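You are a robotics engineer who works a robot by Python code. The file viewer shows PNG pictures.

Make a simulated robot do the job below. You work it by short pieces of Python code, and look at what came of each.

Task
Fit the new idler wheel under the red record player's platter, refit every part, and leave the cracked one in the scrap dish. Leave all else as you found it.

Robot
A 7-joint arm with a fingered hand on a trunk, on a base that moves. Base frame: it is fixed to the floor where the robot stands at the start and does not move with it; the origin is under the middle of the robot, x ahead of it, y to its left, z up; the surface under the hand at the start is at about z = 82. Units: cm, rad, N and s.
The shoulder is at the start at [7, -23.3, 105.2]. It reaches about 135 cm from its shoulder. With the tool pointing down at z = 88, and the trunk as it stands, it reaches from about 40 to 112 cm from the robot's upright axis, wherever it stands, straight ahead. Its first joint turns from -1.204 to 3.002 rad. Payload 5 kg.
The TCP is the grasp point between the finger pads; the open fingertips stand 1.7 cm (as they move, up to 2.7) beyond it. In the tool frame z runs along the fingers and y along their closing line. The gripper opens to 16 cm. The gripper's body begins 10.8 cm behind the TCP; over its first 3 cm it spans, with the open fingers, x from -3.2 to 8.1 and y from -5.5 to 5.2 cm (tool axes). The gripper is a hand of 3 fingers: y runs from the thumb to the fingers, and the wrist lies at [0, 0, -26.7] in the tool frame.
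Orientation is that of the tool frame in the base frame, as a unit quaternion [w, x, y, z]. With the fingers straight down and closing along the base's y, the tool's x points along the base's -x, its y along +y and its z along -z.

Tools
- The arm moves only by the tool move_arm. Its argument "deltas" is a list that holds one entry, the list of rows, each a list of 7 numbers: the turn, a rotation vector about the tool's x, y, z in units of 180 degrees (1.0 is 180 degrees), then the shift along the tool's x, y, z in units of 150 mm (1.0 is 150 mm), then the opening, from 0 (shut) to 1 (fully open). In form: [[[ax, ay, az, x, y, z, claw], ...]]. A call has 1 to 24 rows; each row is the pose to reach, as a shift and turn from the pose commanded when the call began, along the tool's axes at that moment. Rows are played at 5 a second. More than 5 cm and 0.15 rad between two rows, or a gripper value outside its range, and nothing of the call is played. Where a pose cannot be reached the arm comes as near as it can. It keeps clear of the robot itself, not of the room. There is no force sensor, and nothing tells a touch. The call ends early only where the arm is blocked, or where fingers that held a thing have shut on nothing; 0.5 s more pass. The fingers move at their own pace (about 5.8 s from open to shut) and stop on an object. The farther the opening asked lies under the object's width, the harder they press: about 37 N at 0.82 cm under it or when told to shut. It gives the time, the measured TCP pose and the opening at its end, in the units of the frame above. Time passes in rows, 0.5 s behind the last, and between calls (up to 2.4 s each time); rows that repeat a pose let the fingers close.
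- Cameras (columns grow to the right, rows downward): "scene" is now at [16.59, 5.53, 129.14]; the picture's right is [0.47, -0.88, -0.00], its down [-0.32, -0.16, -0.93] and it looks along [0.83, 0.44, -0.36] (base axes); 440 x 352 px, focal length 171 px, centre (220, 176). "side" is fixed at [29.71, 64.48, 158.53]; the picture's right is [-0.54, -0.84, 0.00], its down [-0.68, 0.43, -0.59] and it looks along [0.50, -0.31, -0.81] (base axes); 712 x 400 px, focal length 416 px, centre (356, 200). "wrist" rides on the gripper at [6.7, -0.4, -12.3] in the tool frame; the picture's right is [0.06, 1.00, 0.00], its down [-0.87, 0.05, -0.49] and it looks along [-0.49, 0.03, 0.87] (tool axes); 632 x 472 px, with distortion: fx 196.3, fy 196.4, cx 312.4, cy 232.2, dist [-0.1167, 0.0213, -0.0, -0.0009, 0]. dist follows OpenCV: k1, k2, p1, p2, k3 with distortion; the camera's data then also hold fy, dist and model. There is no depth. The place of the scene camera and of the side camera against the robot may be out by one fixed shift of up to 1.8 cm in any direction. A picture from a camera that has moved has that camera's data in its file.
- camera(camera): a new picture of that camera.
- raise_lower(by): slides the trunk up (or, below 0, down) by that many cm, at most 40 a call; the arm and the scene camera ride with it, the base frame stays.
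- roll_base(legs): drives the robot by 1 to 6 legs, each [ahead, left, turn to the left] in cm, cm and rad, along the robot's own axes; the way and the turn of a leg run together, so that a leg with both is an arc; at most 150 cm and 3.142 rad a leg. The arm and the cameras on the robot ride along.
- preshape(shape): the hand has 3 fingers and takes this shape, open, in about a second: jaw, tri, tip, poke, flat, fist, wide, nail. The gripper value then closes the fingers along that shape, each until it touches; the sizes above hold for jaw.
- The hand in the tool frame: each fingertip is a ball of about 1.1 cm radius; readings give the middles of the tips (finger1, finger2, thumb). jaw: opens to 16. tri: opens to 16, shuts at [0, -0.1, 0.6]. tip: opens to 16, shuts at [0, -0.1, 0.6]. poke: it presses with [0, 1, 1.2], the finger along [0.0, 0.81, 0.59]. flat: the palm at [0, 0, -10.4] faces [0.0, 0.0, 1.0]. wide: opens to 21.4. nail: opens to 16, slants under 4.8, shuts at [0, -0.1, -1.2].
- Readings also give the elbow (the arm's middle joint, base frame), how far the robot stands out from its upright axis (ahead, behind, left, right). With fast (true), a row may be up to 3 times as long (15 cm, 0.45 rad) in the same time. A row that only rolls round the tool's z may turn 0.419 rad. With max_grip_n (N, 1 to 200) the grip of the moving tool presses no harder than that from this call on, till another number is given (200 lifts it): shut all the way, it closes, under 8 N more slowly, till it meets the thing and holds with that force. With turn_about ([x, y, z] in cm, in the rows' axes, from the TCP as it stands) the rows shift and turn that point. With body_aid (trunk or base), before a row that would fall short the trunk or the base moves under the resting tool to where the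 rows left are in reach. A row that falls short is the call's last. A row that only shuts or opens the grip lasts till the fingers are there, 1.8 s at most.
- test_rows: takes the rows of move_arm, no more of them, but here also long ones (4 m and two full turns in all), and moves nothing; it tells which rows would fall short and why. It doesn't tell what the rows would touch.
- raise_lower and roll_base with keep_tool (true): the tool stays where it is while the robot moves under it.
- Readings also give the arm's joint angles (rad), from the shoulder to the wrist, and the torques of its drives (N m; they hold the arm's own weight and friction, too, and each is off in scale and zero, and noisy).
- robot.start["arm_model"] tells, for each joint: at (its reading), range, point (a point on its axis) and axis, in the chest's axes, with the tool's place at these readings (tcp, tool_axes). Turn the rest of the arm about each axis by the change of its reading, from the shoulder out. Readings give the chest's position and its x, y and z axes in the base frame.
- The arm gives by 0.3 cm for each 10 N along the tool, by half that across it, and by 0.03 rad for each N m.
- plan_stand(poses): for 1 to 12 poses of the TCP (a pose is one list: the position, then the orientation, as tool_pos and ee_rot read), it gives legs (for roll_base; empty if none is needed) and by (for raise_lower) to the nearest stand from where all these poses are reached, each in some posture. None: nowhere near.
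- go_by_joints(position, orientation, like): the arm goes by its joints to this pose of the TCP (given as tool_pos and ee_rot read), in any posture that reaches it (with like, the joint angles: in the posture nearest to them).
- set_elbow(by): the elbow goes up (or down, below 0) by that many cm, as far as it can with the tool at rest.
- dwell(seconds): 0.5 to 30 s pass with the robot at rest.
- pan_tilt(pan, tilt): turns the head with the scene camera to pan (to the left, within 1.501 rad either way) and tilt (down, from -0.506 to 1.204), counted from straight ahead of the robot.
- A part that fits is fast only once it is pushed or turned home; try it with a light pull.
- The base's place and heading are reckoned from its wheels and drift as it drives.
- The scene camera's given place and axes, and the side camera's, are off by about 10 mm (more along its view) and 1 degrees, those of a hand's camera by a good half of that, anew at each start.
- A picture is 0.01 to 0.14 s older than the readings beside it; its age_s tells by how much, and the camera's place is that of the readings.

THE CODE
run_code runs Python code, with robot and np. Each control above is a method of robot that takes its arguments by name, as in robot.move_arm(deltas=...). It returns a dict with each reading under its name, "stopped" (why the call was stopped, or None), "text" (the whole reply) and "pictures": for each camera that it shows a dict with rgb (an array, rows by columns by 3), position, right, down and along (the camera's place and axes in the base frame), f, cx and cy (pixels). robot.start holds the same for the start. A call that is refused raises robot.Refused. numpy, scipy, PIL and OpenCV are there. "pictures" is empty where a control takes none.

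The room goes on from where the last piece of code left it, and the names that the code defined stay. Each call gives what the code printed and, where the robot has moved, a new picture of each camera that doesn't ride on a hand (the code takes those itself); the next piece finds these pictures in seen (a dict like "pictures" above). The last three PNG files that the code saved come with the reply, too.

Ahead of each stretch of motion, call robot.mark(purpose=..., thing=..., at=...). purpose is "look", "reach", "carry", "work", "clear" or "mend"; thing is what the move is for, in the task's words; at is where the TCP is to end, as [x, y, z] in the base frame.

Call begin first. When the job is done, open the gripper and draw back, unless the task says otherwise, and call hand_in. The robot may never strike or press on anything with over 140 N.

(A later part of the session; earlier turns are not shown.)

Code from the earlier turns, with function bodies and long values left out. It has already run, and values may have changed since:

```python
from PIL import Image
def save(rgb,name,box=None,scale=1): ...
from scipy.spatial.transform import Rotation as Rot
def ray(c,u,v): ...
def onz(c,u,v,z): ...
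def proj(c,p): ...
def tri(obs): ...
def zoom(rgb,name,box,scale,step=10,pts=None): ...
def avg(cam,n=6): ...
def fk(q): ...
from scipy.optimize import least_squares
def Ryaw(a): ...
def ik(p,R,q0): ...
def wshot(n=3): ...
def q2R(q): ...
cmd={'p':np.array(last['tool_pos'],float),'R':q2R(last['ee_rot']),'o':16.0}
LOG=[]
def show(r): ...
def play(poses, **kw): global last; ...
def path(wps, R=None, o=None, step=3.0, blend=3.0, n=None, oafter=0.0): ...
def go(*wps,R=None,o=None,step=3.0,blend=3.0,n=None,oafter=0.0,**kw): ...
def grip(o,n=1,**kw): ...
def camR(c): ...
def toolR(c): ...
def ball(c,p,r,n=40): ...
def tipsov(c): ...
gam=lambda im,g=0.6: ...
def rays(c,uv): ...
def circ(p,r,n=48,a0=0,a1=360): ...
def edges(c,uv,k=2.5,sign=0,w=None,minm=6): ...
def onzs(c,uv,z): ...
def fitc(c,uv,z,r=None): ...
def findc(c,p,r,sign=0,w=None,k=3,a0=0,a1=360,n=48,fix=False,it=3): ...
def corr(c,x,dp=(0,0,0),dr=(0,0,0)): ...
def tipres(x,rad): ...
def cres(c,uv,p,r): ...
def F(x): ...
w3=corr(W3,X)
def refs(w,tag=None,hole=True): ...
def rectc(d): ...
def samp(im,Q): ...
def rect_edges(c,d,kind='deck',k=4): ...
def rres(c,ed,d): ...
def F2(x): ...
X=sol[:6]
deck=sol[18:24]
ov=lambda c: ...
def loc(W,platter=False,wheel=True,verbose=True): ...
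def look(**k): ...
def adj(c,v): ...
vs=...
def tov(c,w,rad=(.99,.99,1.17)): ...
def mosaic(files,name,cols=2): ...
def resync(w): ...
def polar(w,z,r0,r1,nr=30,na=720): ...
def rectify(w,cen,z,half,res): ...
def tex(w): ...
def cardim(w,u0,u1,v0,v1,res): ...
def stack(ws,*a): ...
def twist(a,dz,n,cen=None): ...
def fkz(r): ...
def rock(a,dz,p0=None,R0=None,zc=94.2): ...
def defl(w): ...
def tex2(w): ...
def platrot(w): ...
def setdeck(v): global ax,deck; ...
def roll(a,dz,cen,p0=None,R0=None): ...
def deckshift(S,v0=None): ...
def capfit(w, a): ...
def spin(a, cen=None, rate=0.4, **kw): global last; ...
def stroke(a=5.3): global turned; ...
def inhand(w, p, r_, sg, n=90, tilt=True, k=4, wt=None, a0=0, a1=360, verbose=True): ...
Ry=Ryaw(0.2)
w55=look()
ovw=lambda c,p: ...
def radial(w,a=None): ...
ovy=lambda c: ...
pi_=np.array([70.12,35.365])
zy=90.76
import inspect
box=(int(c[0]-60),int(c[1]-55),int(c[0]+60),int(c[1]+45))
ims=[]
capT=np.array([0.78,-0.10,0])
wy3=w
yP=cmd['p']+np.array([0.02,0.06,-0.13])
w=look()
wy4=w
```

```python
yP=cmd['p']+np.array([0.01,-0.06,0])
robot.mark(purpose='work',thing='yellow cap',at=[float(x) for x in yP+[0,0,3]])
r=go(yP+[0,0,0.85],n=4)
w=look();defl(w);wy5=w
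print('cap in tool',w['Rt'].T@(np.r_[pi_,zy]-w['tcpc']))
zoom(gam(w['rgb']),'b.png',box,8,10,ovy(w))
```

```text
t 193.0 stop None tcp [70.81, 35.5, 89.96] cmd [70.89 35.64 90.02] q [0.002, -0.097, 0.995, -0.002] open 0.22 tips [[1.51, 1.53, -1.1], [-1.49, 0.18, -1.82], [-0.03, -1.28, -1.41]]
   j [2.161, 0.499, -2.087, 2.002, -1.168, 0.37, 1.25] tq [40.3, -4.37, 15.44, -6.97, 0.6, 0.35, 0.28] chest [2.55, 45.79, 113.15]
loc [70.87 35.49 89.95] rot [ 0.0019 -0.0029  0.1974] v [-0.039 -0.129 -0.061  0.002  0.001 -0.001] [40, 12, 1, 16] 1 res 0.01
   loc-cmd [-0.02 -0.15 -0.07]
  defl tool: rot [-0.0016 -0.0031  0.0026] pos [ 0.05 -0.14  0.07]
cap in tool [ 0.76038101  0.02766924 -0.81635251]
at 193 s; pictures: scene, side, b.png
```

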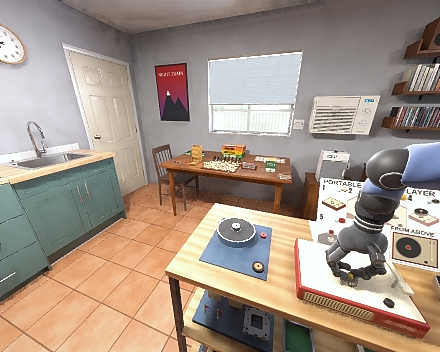

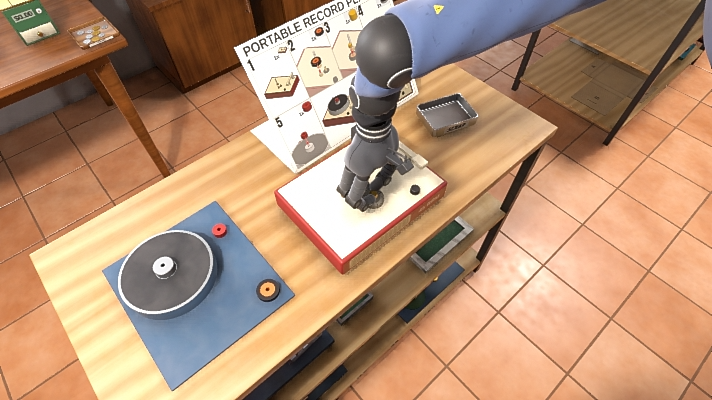

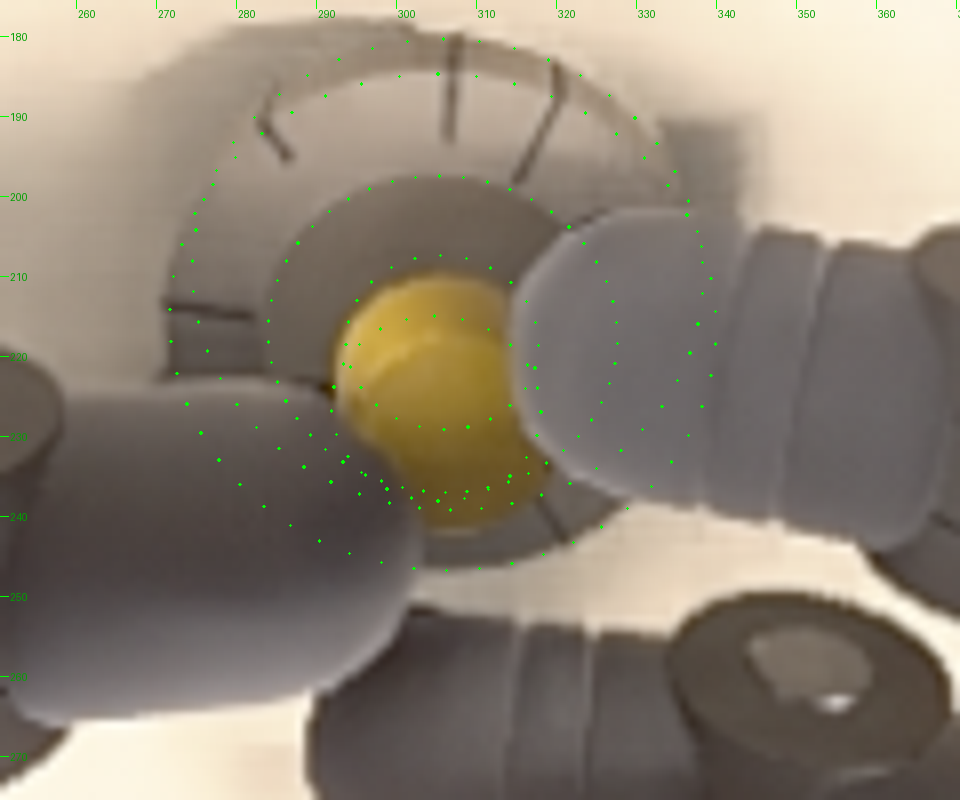

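```python
r=go(yP+[0,0,3.0],n=5,max_grip_n=14)
w=look();defl(w);wy6=w
zoom(gam(w['rgb']),'b.png',box,8,10,ovy(w))
zoom(gam(w['rgb']),'a.png',box,8,10)
```

```text
t 194.4 stop None tcp [70.81, 35.63, 92.12] cmd [70.89 35.64 92.17] q [0.002, -0.097, 0.995, -0.002] open 0.29 tips [[1.51, 1.48, -1.05], [-1.57, 0.67, -1.51], [0.06, -1.43, -1.36]]
   j [2.183, 0.501, -2.072, 1.997, -1.189, 0.401, 1.243] tq [39.21, -3.91, 13.73, -8.07, 0.25, 0.11, 0.37] chest [2.54, 45.81, 113.15]
loc [70.88 35.6  92.19] rot [ 0.0017 -0.0019  0.1966] v [-0.065  0.03   0.096  0.002  0.001 -0.001] [40, 15, 10, 10] 1 res 0.009
   loc-cmd [-0.02 -0.04  0.02]
  defl tool: rot [-0.0015 -0.0021  0.0034] pos [ 0.03 -0.04 -0.02]
at 194 s; pictures: scene, side, b.png, a.png
```

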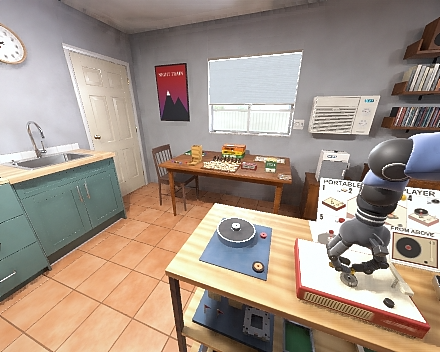

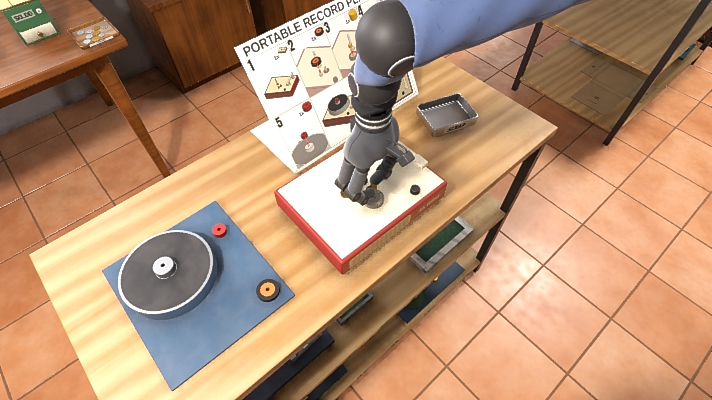

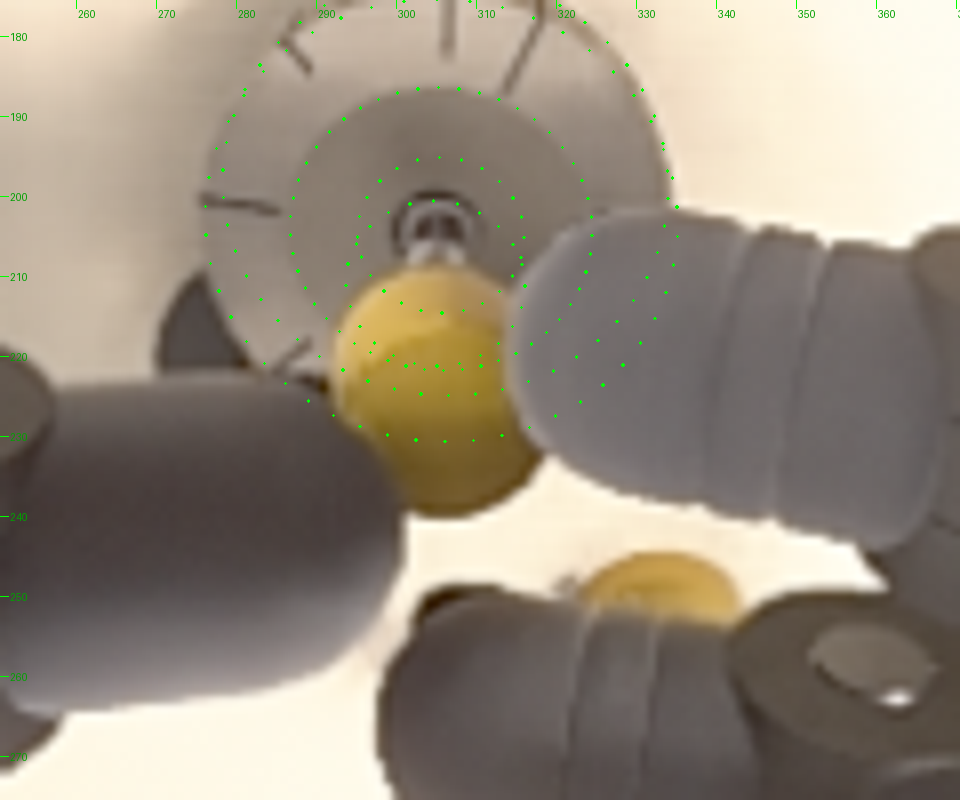

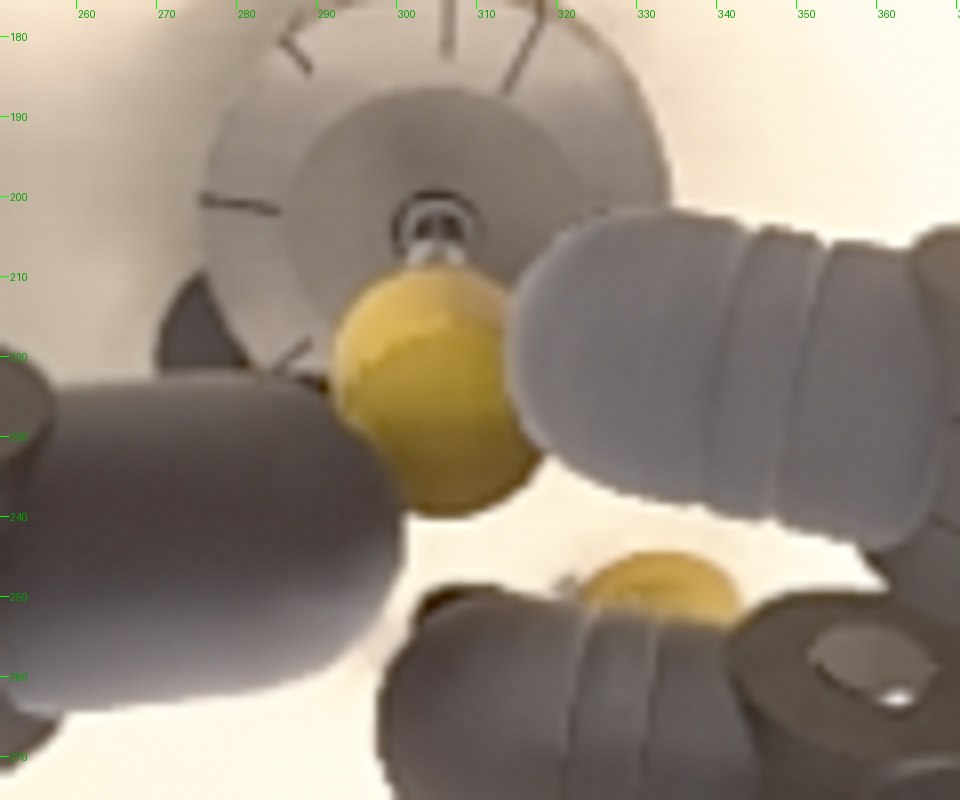

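```python
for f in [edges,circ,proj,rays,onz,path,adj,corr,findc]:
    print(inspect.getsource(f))
S=adj(avg('side',6),vs)
print(onz(S,np.array([[294,296],[216,202],[103,271],[173,388],[268,289]]),82.7).round(1))
```

```text
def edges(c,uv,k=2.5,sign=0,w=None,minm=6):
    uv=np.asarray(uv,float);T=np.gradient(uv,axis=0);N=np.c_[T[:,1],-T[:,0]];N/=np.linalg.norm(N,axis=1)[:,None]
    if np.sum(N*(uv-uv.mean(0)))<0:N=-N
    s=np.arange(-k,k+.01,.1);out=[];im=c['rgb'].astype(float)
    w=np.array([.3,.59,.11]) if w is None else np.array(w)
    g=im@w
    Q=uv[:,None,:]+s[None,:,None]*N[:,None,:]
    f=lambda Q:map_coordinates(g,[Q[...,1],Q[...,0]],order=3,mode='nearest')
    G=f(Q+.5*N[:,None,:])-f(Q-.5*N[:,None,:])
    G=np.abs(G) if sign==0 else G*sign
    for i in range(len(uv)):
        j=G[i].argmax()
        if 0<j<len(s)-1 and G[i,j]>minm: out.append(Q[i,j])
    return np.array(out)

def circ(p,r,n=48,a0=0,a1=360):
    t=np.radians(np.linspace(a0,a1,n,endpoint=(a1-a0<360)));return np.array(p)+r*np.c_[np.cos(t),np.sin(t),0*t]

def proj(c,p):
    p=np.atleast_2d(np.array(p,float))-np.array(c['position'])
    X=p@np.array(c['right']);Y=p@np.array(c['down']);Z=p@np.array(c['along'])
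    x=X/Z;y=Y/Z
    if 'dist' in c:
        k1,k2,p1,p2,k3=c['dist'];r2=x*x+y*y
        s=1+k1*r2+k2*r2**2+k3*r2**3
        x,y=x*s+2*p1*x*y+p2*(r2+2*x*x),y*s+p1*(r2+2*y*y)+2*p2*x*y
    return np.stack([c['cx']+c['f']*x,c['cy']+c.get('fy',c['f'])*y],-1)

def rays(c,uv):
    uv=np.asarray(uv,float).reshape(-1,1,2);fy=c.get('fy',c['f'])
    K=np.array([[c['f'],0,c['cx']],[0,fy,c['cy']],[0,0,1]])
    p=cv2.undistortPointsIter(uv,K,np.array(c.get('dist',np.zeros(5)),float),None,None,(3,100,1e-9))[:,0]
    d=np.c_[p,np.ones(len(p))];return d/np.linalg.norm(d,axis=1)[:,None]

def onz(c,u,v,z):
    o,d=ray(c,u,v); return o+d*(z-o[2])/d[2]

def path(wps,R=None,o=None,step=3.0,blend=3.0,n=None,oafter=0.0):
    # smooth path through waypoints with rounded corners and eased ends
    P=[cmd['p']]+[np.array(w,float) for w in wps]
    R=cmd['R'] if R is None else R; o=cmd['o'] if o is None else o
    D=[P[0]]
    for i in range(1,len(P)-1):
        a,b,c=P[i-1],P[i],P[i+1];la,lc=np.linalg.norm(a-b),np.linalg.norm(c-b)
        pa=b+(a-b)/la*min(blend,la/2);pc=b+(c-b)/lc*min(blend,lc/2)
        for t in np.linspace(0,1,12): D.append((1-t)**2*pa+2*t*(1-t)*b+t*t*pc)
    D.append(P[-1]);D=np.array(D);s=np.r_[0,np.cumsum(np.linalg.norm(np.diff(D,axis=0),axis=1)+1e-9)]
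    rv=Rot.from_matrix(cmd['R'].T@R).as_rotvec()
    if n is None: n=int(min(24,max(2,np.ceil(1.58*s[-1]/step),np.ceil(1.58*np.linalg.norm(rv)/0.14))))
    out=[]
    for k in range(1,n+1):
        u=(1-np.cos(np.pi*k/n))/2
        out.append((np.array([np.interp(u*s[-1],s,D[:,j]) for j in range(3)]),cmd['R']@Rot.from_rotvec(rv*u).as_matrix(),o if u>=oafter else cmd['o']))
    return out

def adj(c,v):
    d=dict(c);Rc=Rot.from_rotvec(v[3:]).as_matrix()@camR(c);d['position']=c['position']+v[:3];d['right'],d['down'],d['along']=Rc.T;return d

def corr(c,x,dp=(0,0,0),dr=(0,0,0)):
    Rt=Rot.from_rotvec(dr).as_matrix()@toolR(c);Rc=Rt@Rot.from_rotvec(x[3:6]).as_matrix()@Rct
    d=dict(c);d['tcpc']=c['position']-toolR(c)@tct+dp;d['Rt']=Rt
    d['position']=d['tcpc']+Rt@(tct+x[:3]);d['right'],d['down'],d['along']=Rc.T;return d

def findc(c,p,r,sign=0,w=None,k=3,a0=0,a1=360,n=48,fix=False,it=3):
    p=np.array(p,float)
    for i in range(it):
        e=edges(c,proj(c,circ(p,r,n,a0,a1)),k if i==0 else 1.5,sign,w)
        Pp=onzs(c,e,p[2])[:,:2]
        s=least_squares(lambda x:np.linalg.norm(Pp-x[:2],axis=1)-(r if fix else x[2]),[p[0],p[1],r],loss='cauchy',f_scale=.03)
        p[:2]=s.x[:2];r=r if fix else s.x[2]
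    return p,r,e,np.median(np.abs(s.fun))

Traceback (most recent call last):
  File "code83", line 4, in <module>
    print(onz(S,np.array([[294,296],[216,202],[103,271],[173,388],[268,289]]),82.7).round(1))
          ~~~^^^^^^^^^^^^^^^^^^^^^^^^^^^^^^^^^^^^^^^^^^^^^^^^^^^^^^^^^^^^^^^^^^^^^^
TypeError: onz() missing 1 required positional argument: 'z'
at 194 s; pictures: none, as the robot has not moved
```

```python
print(onzs(S,np.array([[294,296],[216,202],[103,271],[173,388],[268,289]]),82.7).round(1))
def capY(w,t0=(0.76,0,-1.25),zs=0.03,name=None,r_=.77,h=1.15,arcs=None):
    # pose of the yellow cap in the tool frame: top centre and tilt
    x=np.r_[t0,0,0].astype(float)
    arcs=arcs or [(h,-85,35,-1,[.5,.5,-1]),(0,-65,35,0,None),(0,125,195,-1,[.5,.5,-1])]
    B=lambda q:w['tcpc']+q@w['Rt'].T
    def frame(x): return Rot.from_rotvec([x[3],x[4],0]).as_matrix()
    def pts(x,a): return B(x[:3]+circ([0,0,a[0]],r_,24,a[1],a[2])@frame(x).T)
    for it in range(3):
        E=[edges(w,proj(w,pts(x,a)),2.5 if it==0 else 1.5,a[3],a[4],3) for a in arcs]
        o=w['Rt'].T@(w['position']-w['tcpc']);D=[rays(w,e)@camR(w).T@w['Rt'] if len(e) else np.zeros((0,3)) for e in E]
        def f(x):
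            nn=frame(x)[:,2];out=[[(x[2]-t0[2])/zs*.02]]
            for a,d in zip(arcs,D):
                c=x[:3]+nn*a[0];Pp=o+d*(((c-o)@nn)/(d@nn))[:,None];out.append(np.linalg.norm(Pp-c,axis=1)-r_)
            return np.concatenate(out)
        s=least_squares(f,x,loss='soft_l1',f_scale=.03);x=s.x
    nn=frame(x)[:,2];top,bot=B(x[:3]),B(x[:3]+nn*h)
    print('cap top(tool)',x[:3].round(3),'tilt',x[3:].round(3),'top',top.round(2),'bottom',bot.round(2),[len(e) for e in E],np.median(np.abs(s.fun)).round(3))
    if name: zoom(gam(w['rgb']),name,(270,190,340,255),13,10,np.vstack([proj(w,B(x[:3]+circ([0,0,z],r_,36)@frame(x).T)) for z in (0,h)]))
    return x,top,bot
capY(wy3,(.72,0,-1.30),.003);capY(wy4,(.83,0,-1.35),.003,'a.png');capY(wy5,(.76,0,-1.25),.003);capY(wy6,(.76,0,-1.2),.003,'b.png');capY(wy6,(.76,0,-1.2),.3)
```

```text
[[62.8 58.1 82.7]
 [91.7 62.5 82.7]
 [87.9 87.7 82.7]
 [59.2 82.9 82.7]
 [66.8 61.7 82.7]]
cap top(tool) [ 0.762 -0.051 -1.301] tilt [-0.006 -0.041] top [70.09 35.32 90.76] bottom [70.14 35.34 89.61] [24, 21, 24] 0.007
cap top(tool) [ 0.896 -0.014 -1.35 ] tilt [ 0.043 -0.049] top [70.06 35.35 90.76] bottom [70.13 35.32 89.61] [24, 20, 24] 0.007
cap top(tool) [ 0.792  0.21  -1.251] tilt [ 0.181 -0.031] top [70.05 35.54 91.19] bottom [70.13 35.34 90.06] [24, 22, 24] 0.006
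cap top(tool) [ 0.823  0.102 -1.2  ] tilt [ 0.101 -0.009] top [70.05 35.53 93.39] bottom [70.08 35.42 92.25] [24, 19, 5] 0.006
cap top(tool) [ 0.786  0.1   -1.122] tilt [ 0.102 -0.005] top [70.08 35.54 93.32] bottom [70.11 35.43 92.17] [24, 19, 6] 0.005
at 194 s; pictures: a.png, b.png
```

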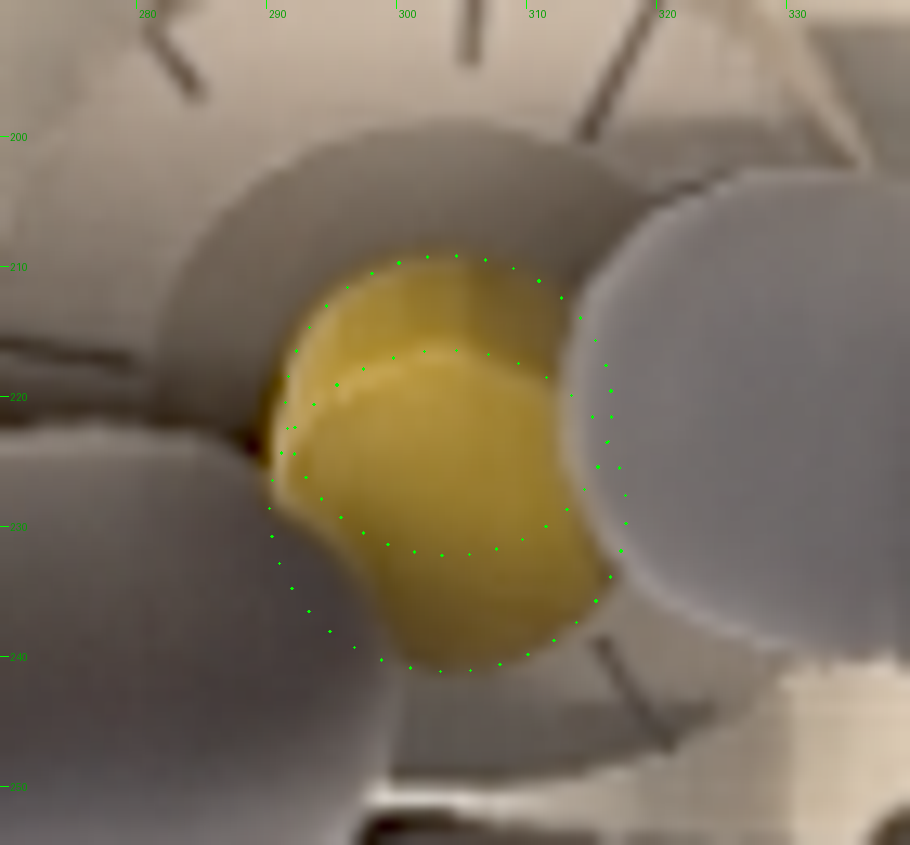

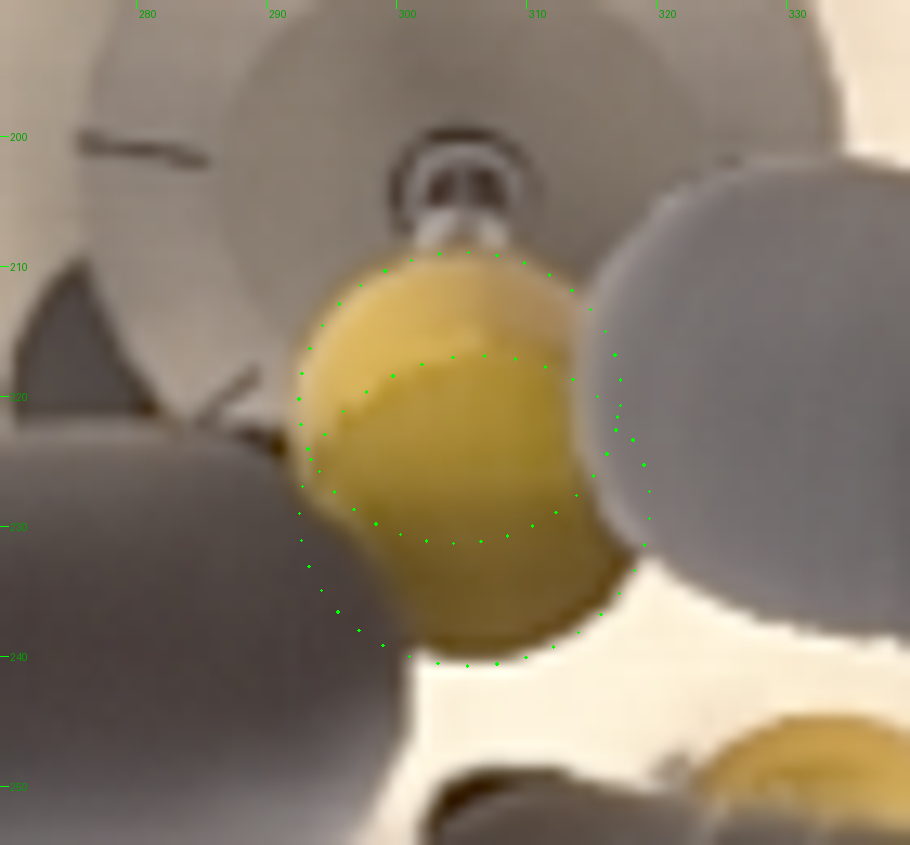

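```python
ycP=np.array([65.0,75.0,82.72])
robot.mark(purpose='carry',thing='yellow cap',at=[float(x) for x in ycP])
r=go([69.6,40,95.0],[65.5,70,93],ycP+[0,0,4],ycP+[0,0,0.5],step=3.6,blend=5)
w=corr(wshot(),X);wy7=w
capY(w,(.8,0.1,-1.17),.03,'b.png')
Image.fromarray(np.clip(gam(w['rgb']),0,255).astype(np.uint8)).resize((1264,944)).save('c.png')
```

```text
t 199.2 stop None tcp [64.98, 75.07, 83.1] cmd [65.   75.   83.22] q [0.002, -0.097, 0.995, -0.002] open 0.29 tips [[1.47, 1.47, -1.06], [-1.57, 0.67, -1.51], [0.06, -1.51, -1.19]]
   j [1.993, -0.148, -1.927, 1.648, -1.122, 0.379, 1.613] tq [41.43, 7.68, 14.16, -6.18, 0.22, -0.01, 0.22] chest [2.53, 46.15, 113.12]
cap top(tool) [ 0.884  0.008 -1.216] tilt [ 0.102 -0.03 ] top [64.21 74.79 84.35] bottom [64.27 74.68 83.21] [24, 23, 24] 0.007
at 199 s; pictures: scene, side, b.png, c.png
```

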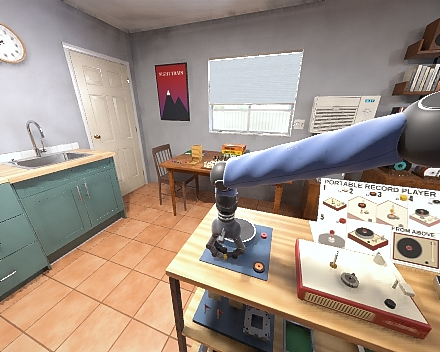

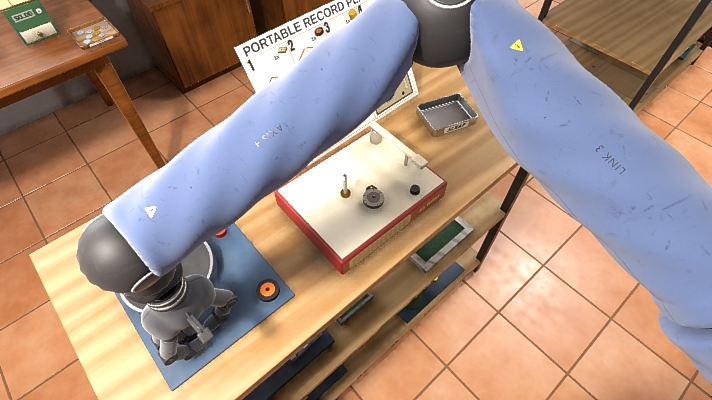

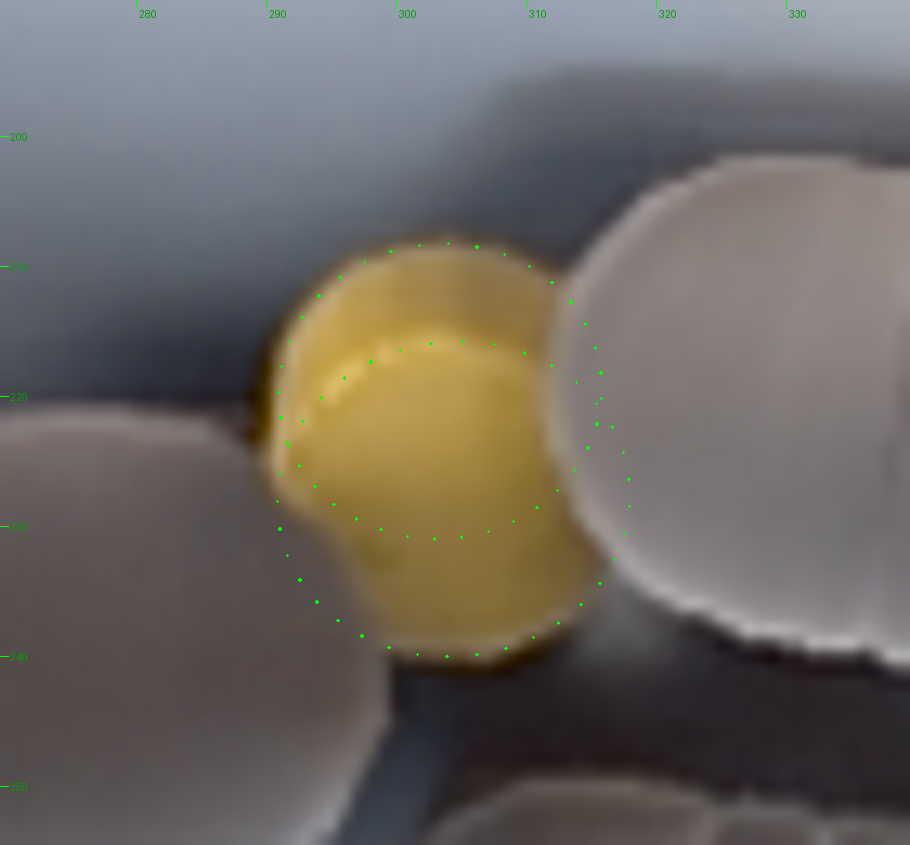

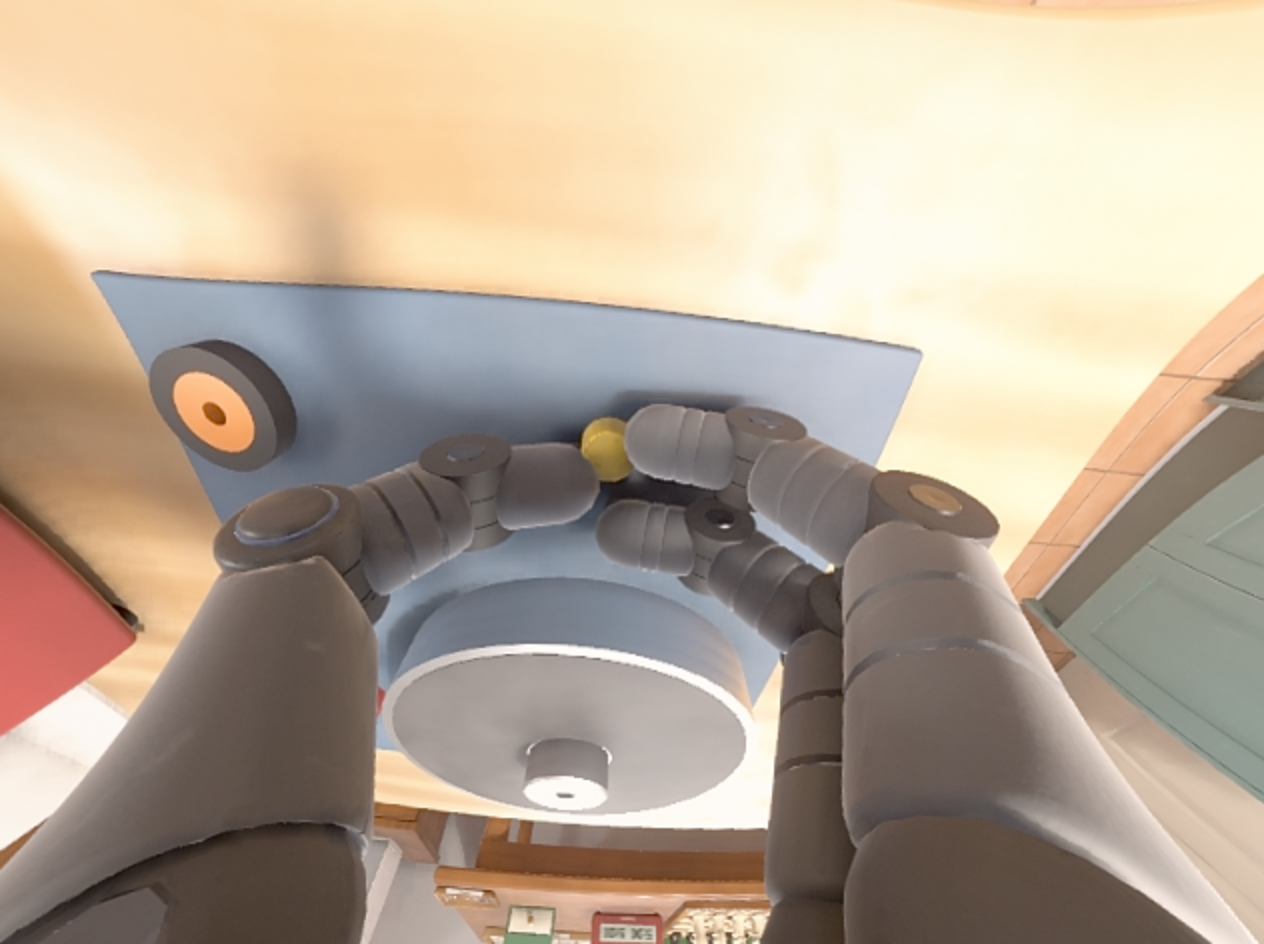

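```python
ycP[2]=82.6
r=go(ycP,n=2)
robot.mark(purpose='clear',thing='yellow cap',at=[float(x) for x in ycP])
r=grip(2.0,1)
w=corr(wshot(5),X);wy8=w
capY(w,(.8,0.0,-1.27),.03,'b.png')
print(w['tcpc'])
# dish in the side picture
S=adj(avg('side',6),vs);S80=S
zoom(S['rgb'],'a.png',(405,80,490,145),11,10)
```

```text
t 200.0 stop None tcp [65.06, 75.12, 82.53] cmd [65.  75.  82.6] q [0.001, -0.097, 0.995, -0.002] open 0.32 tips [[1.47, 1.47, -1.06], [-1.57, 0.67, -1.51], [0.06, -1.51, -1.19]]
   j [1.995, -0.154, -1.941, 1.648, -1.107, 0.379, 1.616] tq [41.52, 7.62, 15.07, -6.44, 0.23, 0.04, 0.25] chest [2.54, 46.15, 113.1]
t 201.2 stop None tcp [65.03, 75.14, 82.52] cmd [65.  75.  82.6] q [0.002, -0.097, 0.995, -0.002] open 2.04 tips [[1.51, 2.15, -1.14], [-1.59, 1.9, -1.22], [0.05, -2.24, -1.24]]
   j [1.995, -0.154, -1.941, 1.648, -1.107, 0.377, 1.618] tq [42.25, 7.31, 13.92, -7.12, 0.18, 0.04, 0.2] chest [2.53, 46.15, 113.1]
cap top(tool) [ 0.923 -0.028 -1.237] tilt [-0.016 -0.038] top [64.09 74.84 83.8 ] bottom [64.13 74.86 82.66] [24, 23, 24] 0.007
[64.99389259 75.04400716 82.57027751]
at 201 s; pictures: scene, side, b.png, a.png
```

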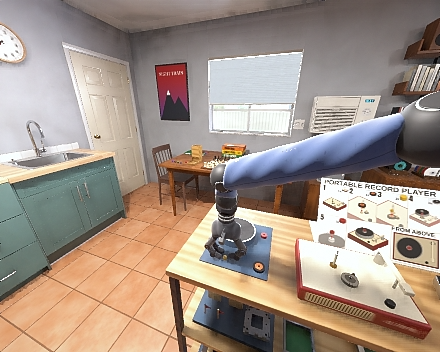

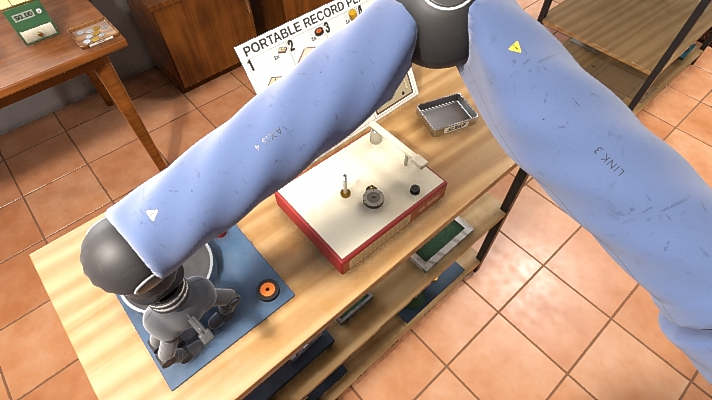

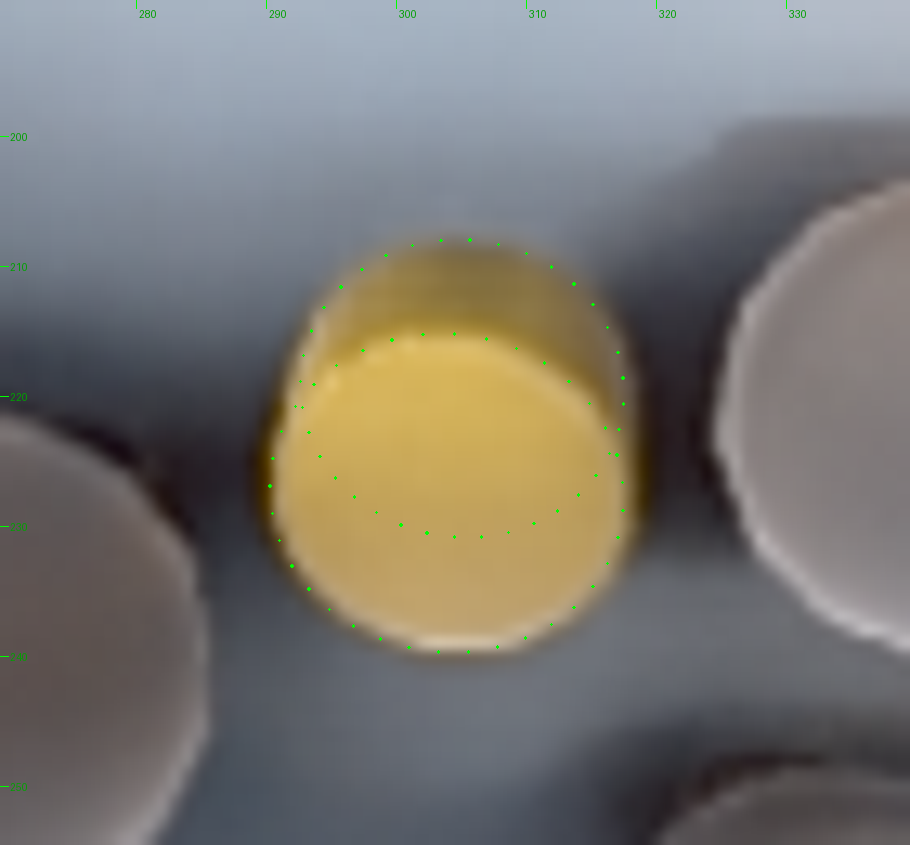

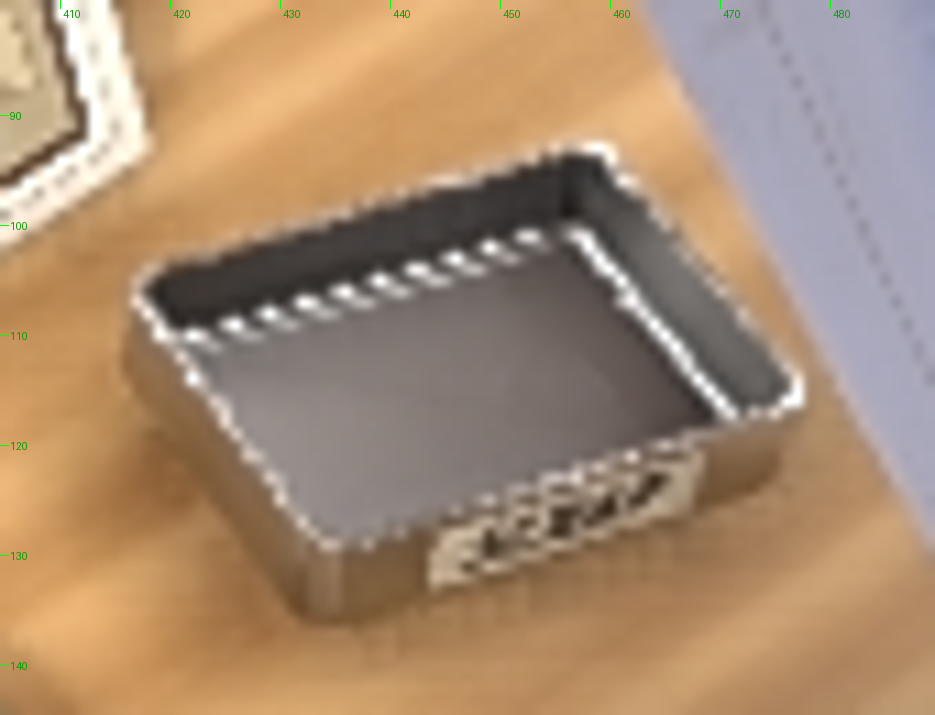

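```python
cr=np.array([[415.8,104.7],[458.5,92.2],[478.5,116.0],[433.3,130.0]])
for z in (85,85.5,86):
    P=onzs(S,cr,z);print(z,P[:,:2].round(1).tolist(),np.linalg.norm(P-np.roll(P,-1,0),axis=1).round(1),P.mean(0).round(2))
print(onzs(S,np.array([[434.5,129.2]]),85.5),onzs(S,np.array([[433.5,136.3]]),82.4))
zoom(gam(w3['rgb']),'a.png',(100,150,540,400),3.5,20)
zoom(gam(wy8['rgb']),'b.png',(100,150,540,400),3.5,20)
zoom(gam(w55['rgb']),'c.png',(0,130,200,330),5,20,proj(w55,onzs(S,cr,85.5)))
print(w3['tips'],wy8['tips'],w55['tcpc'])
```

```text
85 [[91.2, 7.8], [89.0, -4.6], [79.4, -3.0], [81.6, 9.7]] [12.6  9.7 12.9  9.7] [85.28  2.47 85.  ]
85.5 [[90.8, 8.2], [88.6, -4.2], [79.0, -2.5], [81.3, 10.1]] [12.5  9.7 12.8  9.7] [84.9  2.9 85.5]
86 [[90.3, 8.6], [88.2, -3.7], [78.7, -2.0], [80.9, 10.4]] [12.5  9.6 12.7  9.6] [84.53  3.32 86.  ]
[[81.327353    9.64458816 85.5       ]] [[81.69428125  9.06972768 82.4       ]]
[[ 1.5   3.15  0.61]
 [-1.54  3.17  0.61]
 [ 0.04 -3.38  0.43]] [[ 1.51  2.15 -1.14]
 [-1.59  1.9  -1.22]
 [ 0.05 -2.24 -1.24]] [69.90714752 35.50222826 95.55571191]
at 201 s; pictures: a.png, b.png, c.png
```

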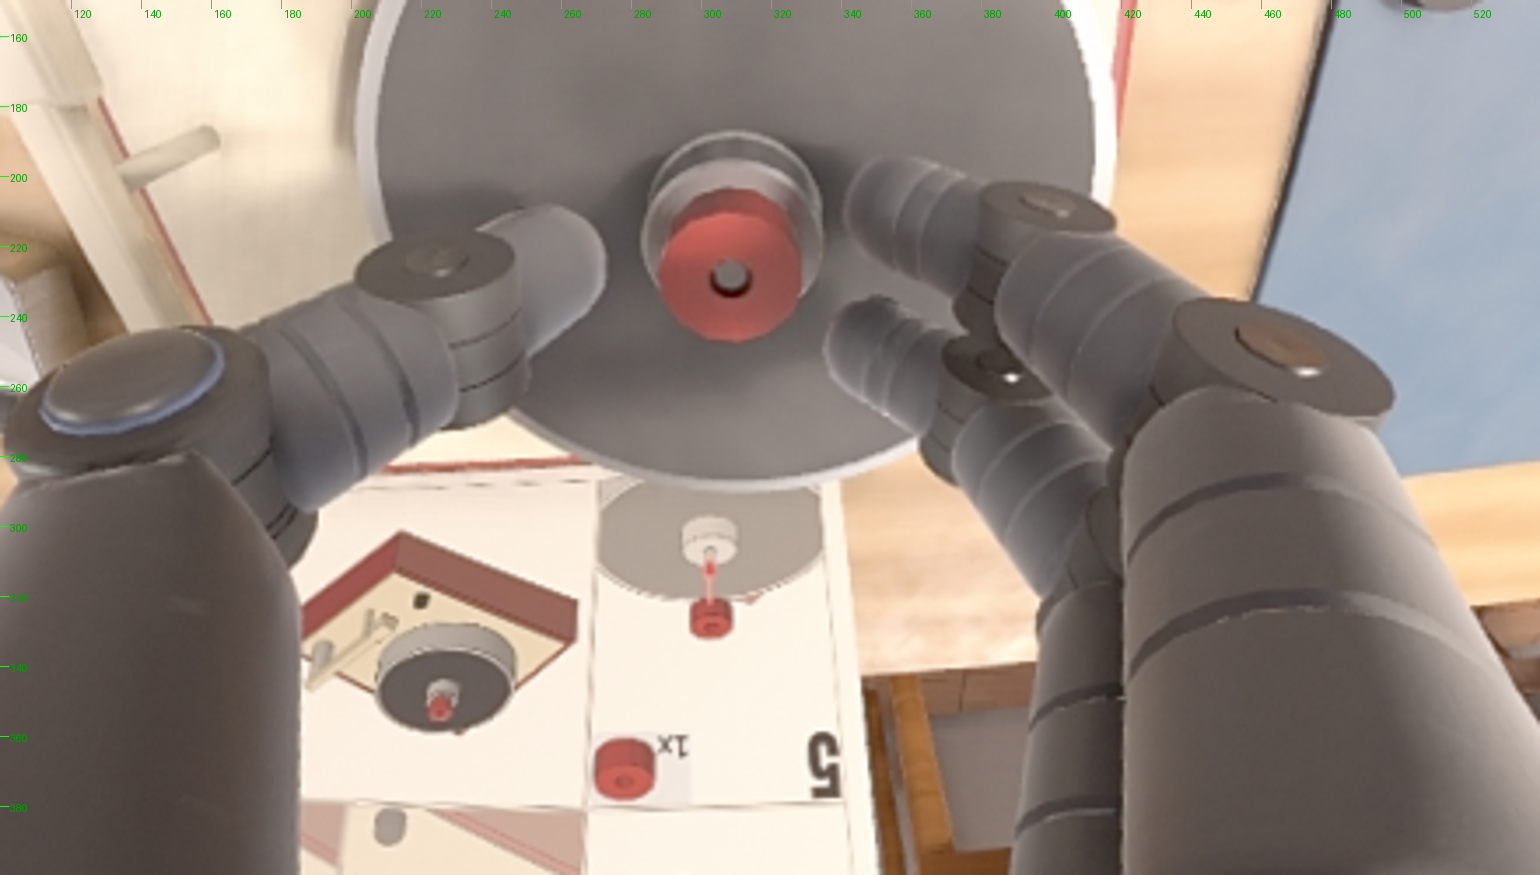

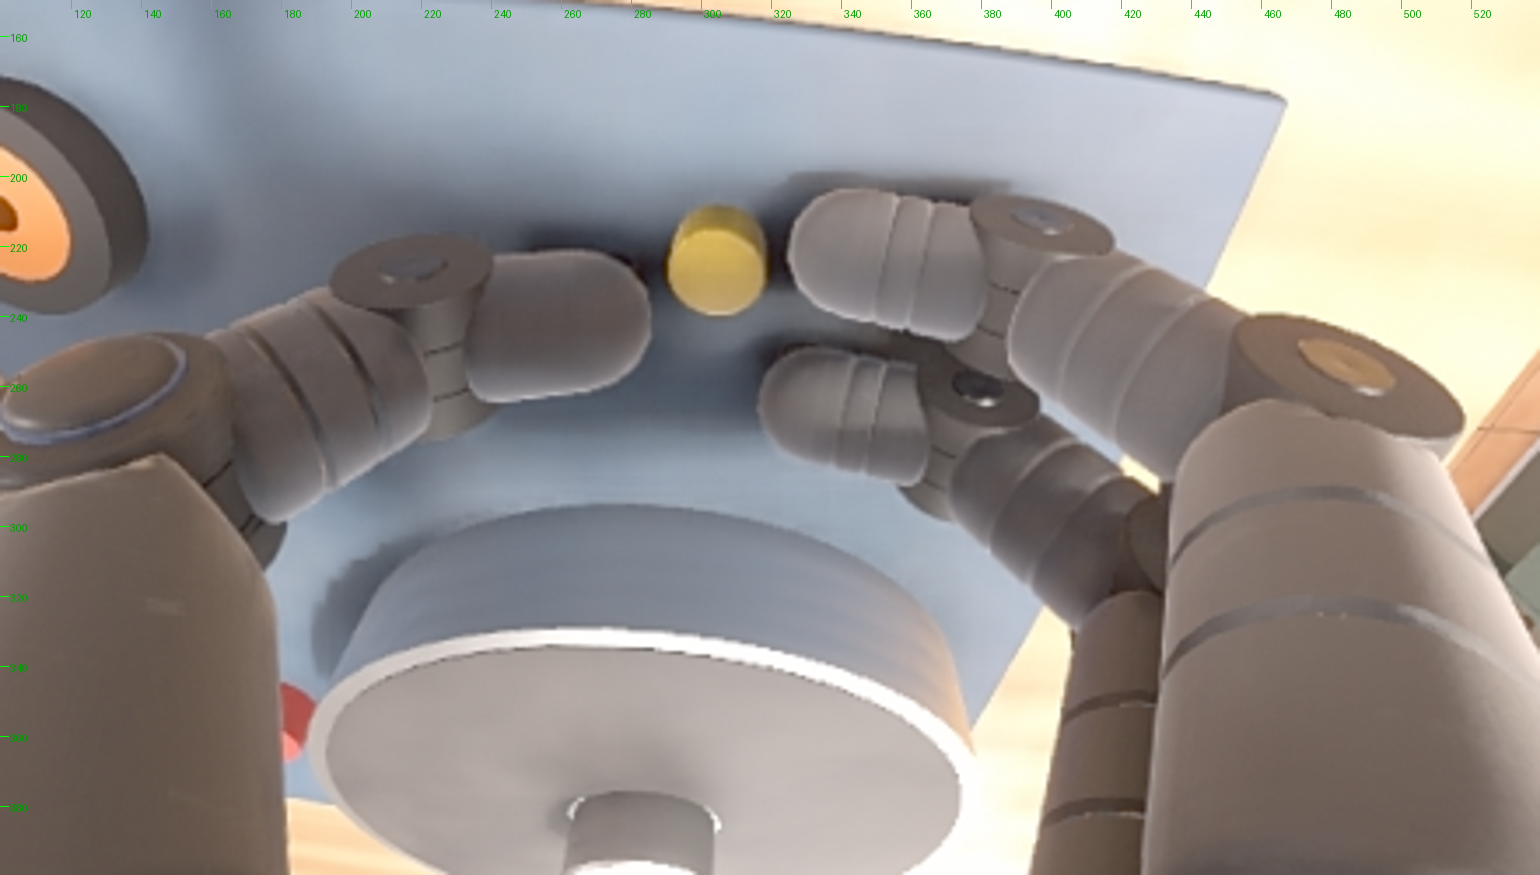

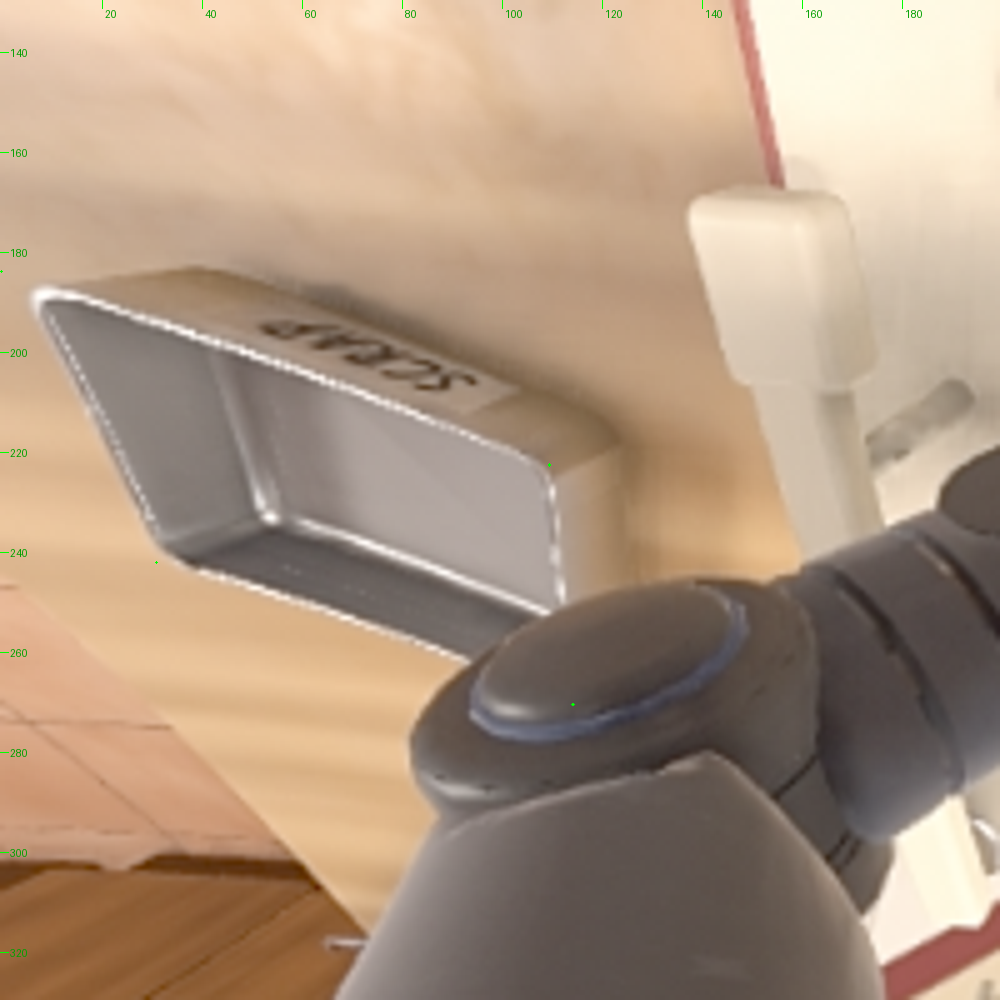

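```python
def onx(w,uv,x):
    o=w['Rt'].T@(w['position']-w['tcpc']);d=rays(w,np.array(uv,float))@camR(w).T@w['Rt']
    return (o+d*((x-o[0])/d[:,0])[:,None]).round(2)
w=wy8
for nm,f1,f2,th,k1,kt in (('jaw4.5',[[398,209],[379,207],[418,211]],[[385,254]],[[224,224],[201,228],[246,222]],[[465,250]],[[139,261]]),('nail2',[[397,213],[377,209],[418,218]],[[379,261]],[[217,226],[194,230],[240,224]],[[484,255]],[[128,263]])):
    for hw in (1.2,1.35,1.5):
        print(nm,hw,'f1',onx(w,f1,1.5+hw).tolist(),'f2',onx(w,f2,-1.5+hw).tolist(),'th',onx(w,th,hw+.3).tolist(),'k',onx(w,k1,3.1).tolist(),onx(w,kt,2.3).tolist())
print(onzs(w55,np.array([[110,222],[4.5,186],[33,241]]),85.4))
```

```text
jaw4.5 1.2 f1 [[2.7, 4.73, -1.88], [2.7, 3.74, -1.81], [2.7, 5.81, -1.93]] f2 [[-0.3, 4.88, -1.6]] th [[1.5, -4.04, -2.43], [1.5, -4.99, -2.98], [1.5, -3.02, -2.07]] k [[3.1, 5.35, -6.11]] [[2.3, -5.01, -6.66]]
jaw4.5 1.35 f1 [[2.85, 4.54, -2.27], [2.85, 3.59, -2.21], [2.85, 5.57, -2.32]] f2 [[-0.15, 4.77, -1.82]] th [[1.65, -3.91, -2.71], [1.65, -4.82, -3.24], [1.65, -2.91, -2.36]] k [[3.1, 5.35, -6.11]] [[2.3, -5.01, -6.66]]
jaw4.5 1.5 f1 [[3.0, 4.34, -2.67], [3.0, 3.44, -2.61], [3.0, 5.33, -2.71]] f2 [[0.0, 4.66, -2.04]] th [[1.8, -3.77, -2.98], [1.8, -4.65, -3.49], [1.8, -2.81, -2.64]] k [[3.1, 5.35, -6.11]] [[2.3, -5.01, -6.66]]
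nail2 1.2 f1 [[2.7, 4.47, -2.43], [2.7, 3.55, -2.11], [2.7, 5.37, -2.85]] f2 [[-0.3, 4.3, -2.33]] th [[1.5, -4.3, -2.68], [1.5, -5.22, -3.21], [1.5, -3.25, -2.33]] k [[3.1, 5.89, -6.35]] [[2.3, -5.29, -6.8]]
nail2 1.35 f1 [[2.85, 4.28, -2.8], [2.85, 3.41, -2.49], [2.85, 5.14, -3.2]] f2 [[-0.15, 4.21, -2.53]] th [[1.65, -4.16, -2.95], [1.65, -5.05, -3.46], [1.65, -3.13, -2.6]] k [[3.1, 5.89, -6.35]] [[2.3, -5.29, -6.8]]
nail2 1.5 f1 [[3.0, 4.1, -3.17], [3.0, 3.26, -2.88], [3.0, 4.92, -3.55]] f2 [[0.0, 4.11, -2.73]] th [[1.8, -4.01, -3.22], [1.8, -4.87, -3.71], [1.8, -3.02, -2.88]] k [[3.1, 5.89, -6.35]] [[2.3, -5.29, -6.8]]
[[81.24108771 10.06334372 85.4       ]
 [79.27996634 -2.38430496 85.4       ]
 [88.38217269 -3.91684912 85.4       ]]
at 201 s; pictures: none, as the robot has not moved
```

```python
robot.mark(purpose='clear',thing='yellow cap',at=[65,75,89])
r=go([65,75,89],n=5)
owP=np.r_[pi_,89.92]-Ry@np.array([0,0.09,0])+np.array([0.02,0.0,0])
robot.mark(purpose='reach',thing='cracked idler wheel',at=[float(x) for x in owP])
last=robot.preshape(shape='jaw');show(last);cmd['o']=16
r=go([66,68,97],[69.6,38,97],owP+[0,0,3.5],o=5.2,step=3.2,blend=5)
w=look();wo0=w
zoom(gam(w['rgb']),'a.png',(230,140,390,270),6,10,ovy(w))
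```

```text
t 202.7 stop None tcp [64.96, 75.13, 88.9] cmd [65. 75. 89.] q [0.002, -0.097, 0.995, -0.002] open 2.0 tips [[1.51, 2.15, -1.14], [-1.54, 1.92, -1.17], [0.05, -2.24, -1.24]]
   j [2.068, -0.134, -1.89, 1.646, -1.145, 0.456, 1.604] tq [40.25, 7.74, 13.91, -8.92, 0.18, 0.14, 0.28] chest [2.55, 46.21, 113.07]
t 203.6 stop None tcp [64.95, 75.23, 88.85] cmd [65. 75. 89.] q [0.002, -0.097, 0.995, -0.002] open 15.8 tips [[1.53, 8.58, 0.8], [-1.49, 8.63, 0.85], [0.01, -9.04, 0.64]]
   j [2.068, -0.136, -1.892, 1.644, -1.145, 0.456, 1.602] tq [41.48, 9.1, 13.83, -8.35, 0.17, 0.08, 0.18] chest [2.54, 46.22, 113.07]
t 208.3 stop None tcp [70.16, 35.24, 93.45] cmd [70.16 35.28 93.42] q [0.001, -0.097, 0.995, -0.001] open 5.23 tips [[1.57, 3.54, 0.63], [-1.54, 3.57, 0.56], [-0.04, -3.76, 0.45]]
   j [2.199, 0.515, -2.058, 2.011, -1.204, 0.417, 1.244] tq [39.51, -3.97, 14.03, -6.41, 0.18, 0.04, 0.31] chest [2.49, 45.85, 113.12]
loc [70.18 35.24 93.52] rot [ 0.0017 -0.0018  0.1969] v [-0.012 -0.019  0.022  0.001  0.001 -0.001] [40, 14, 12, 8] 1 res 0.009
   loc-cmd [ 0.02 -0.04  0.1 ]
at 208 s; pictures: scene, side, a.png
```

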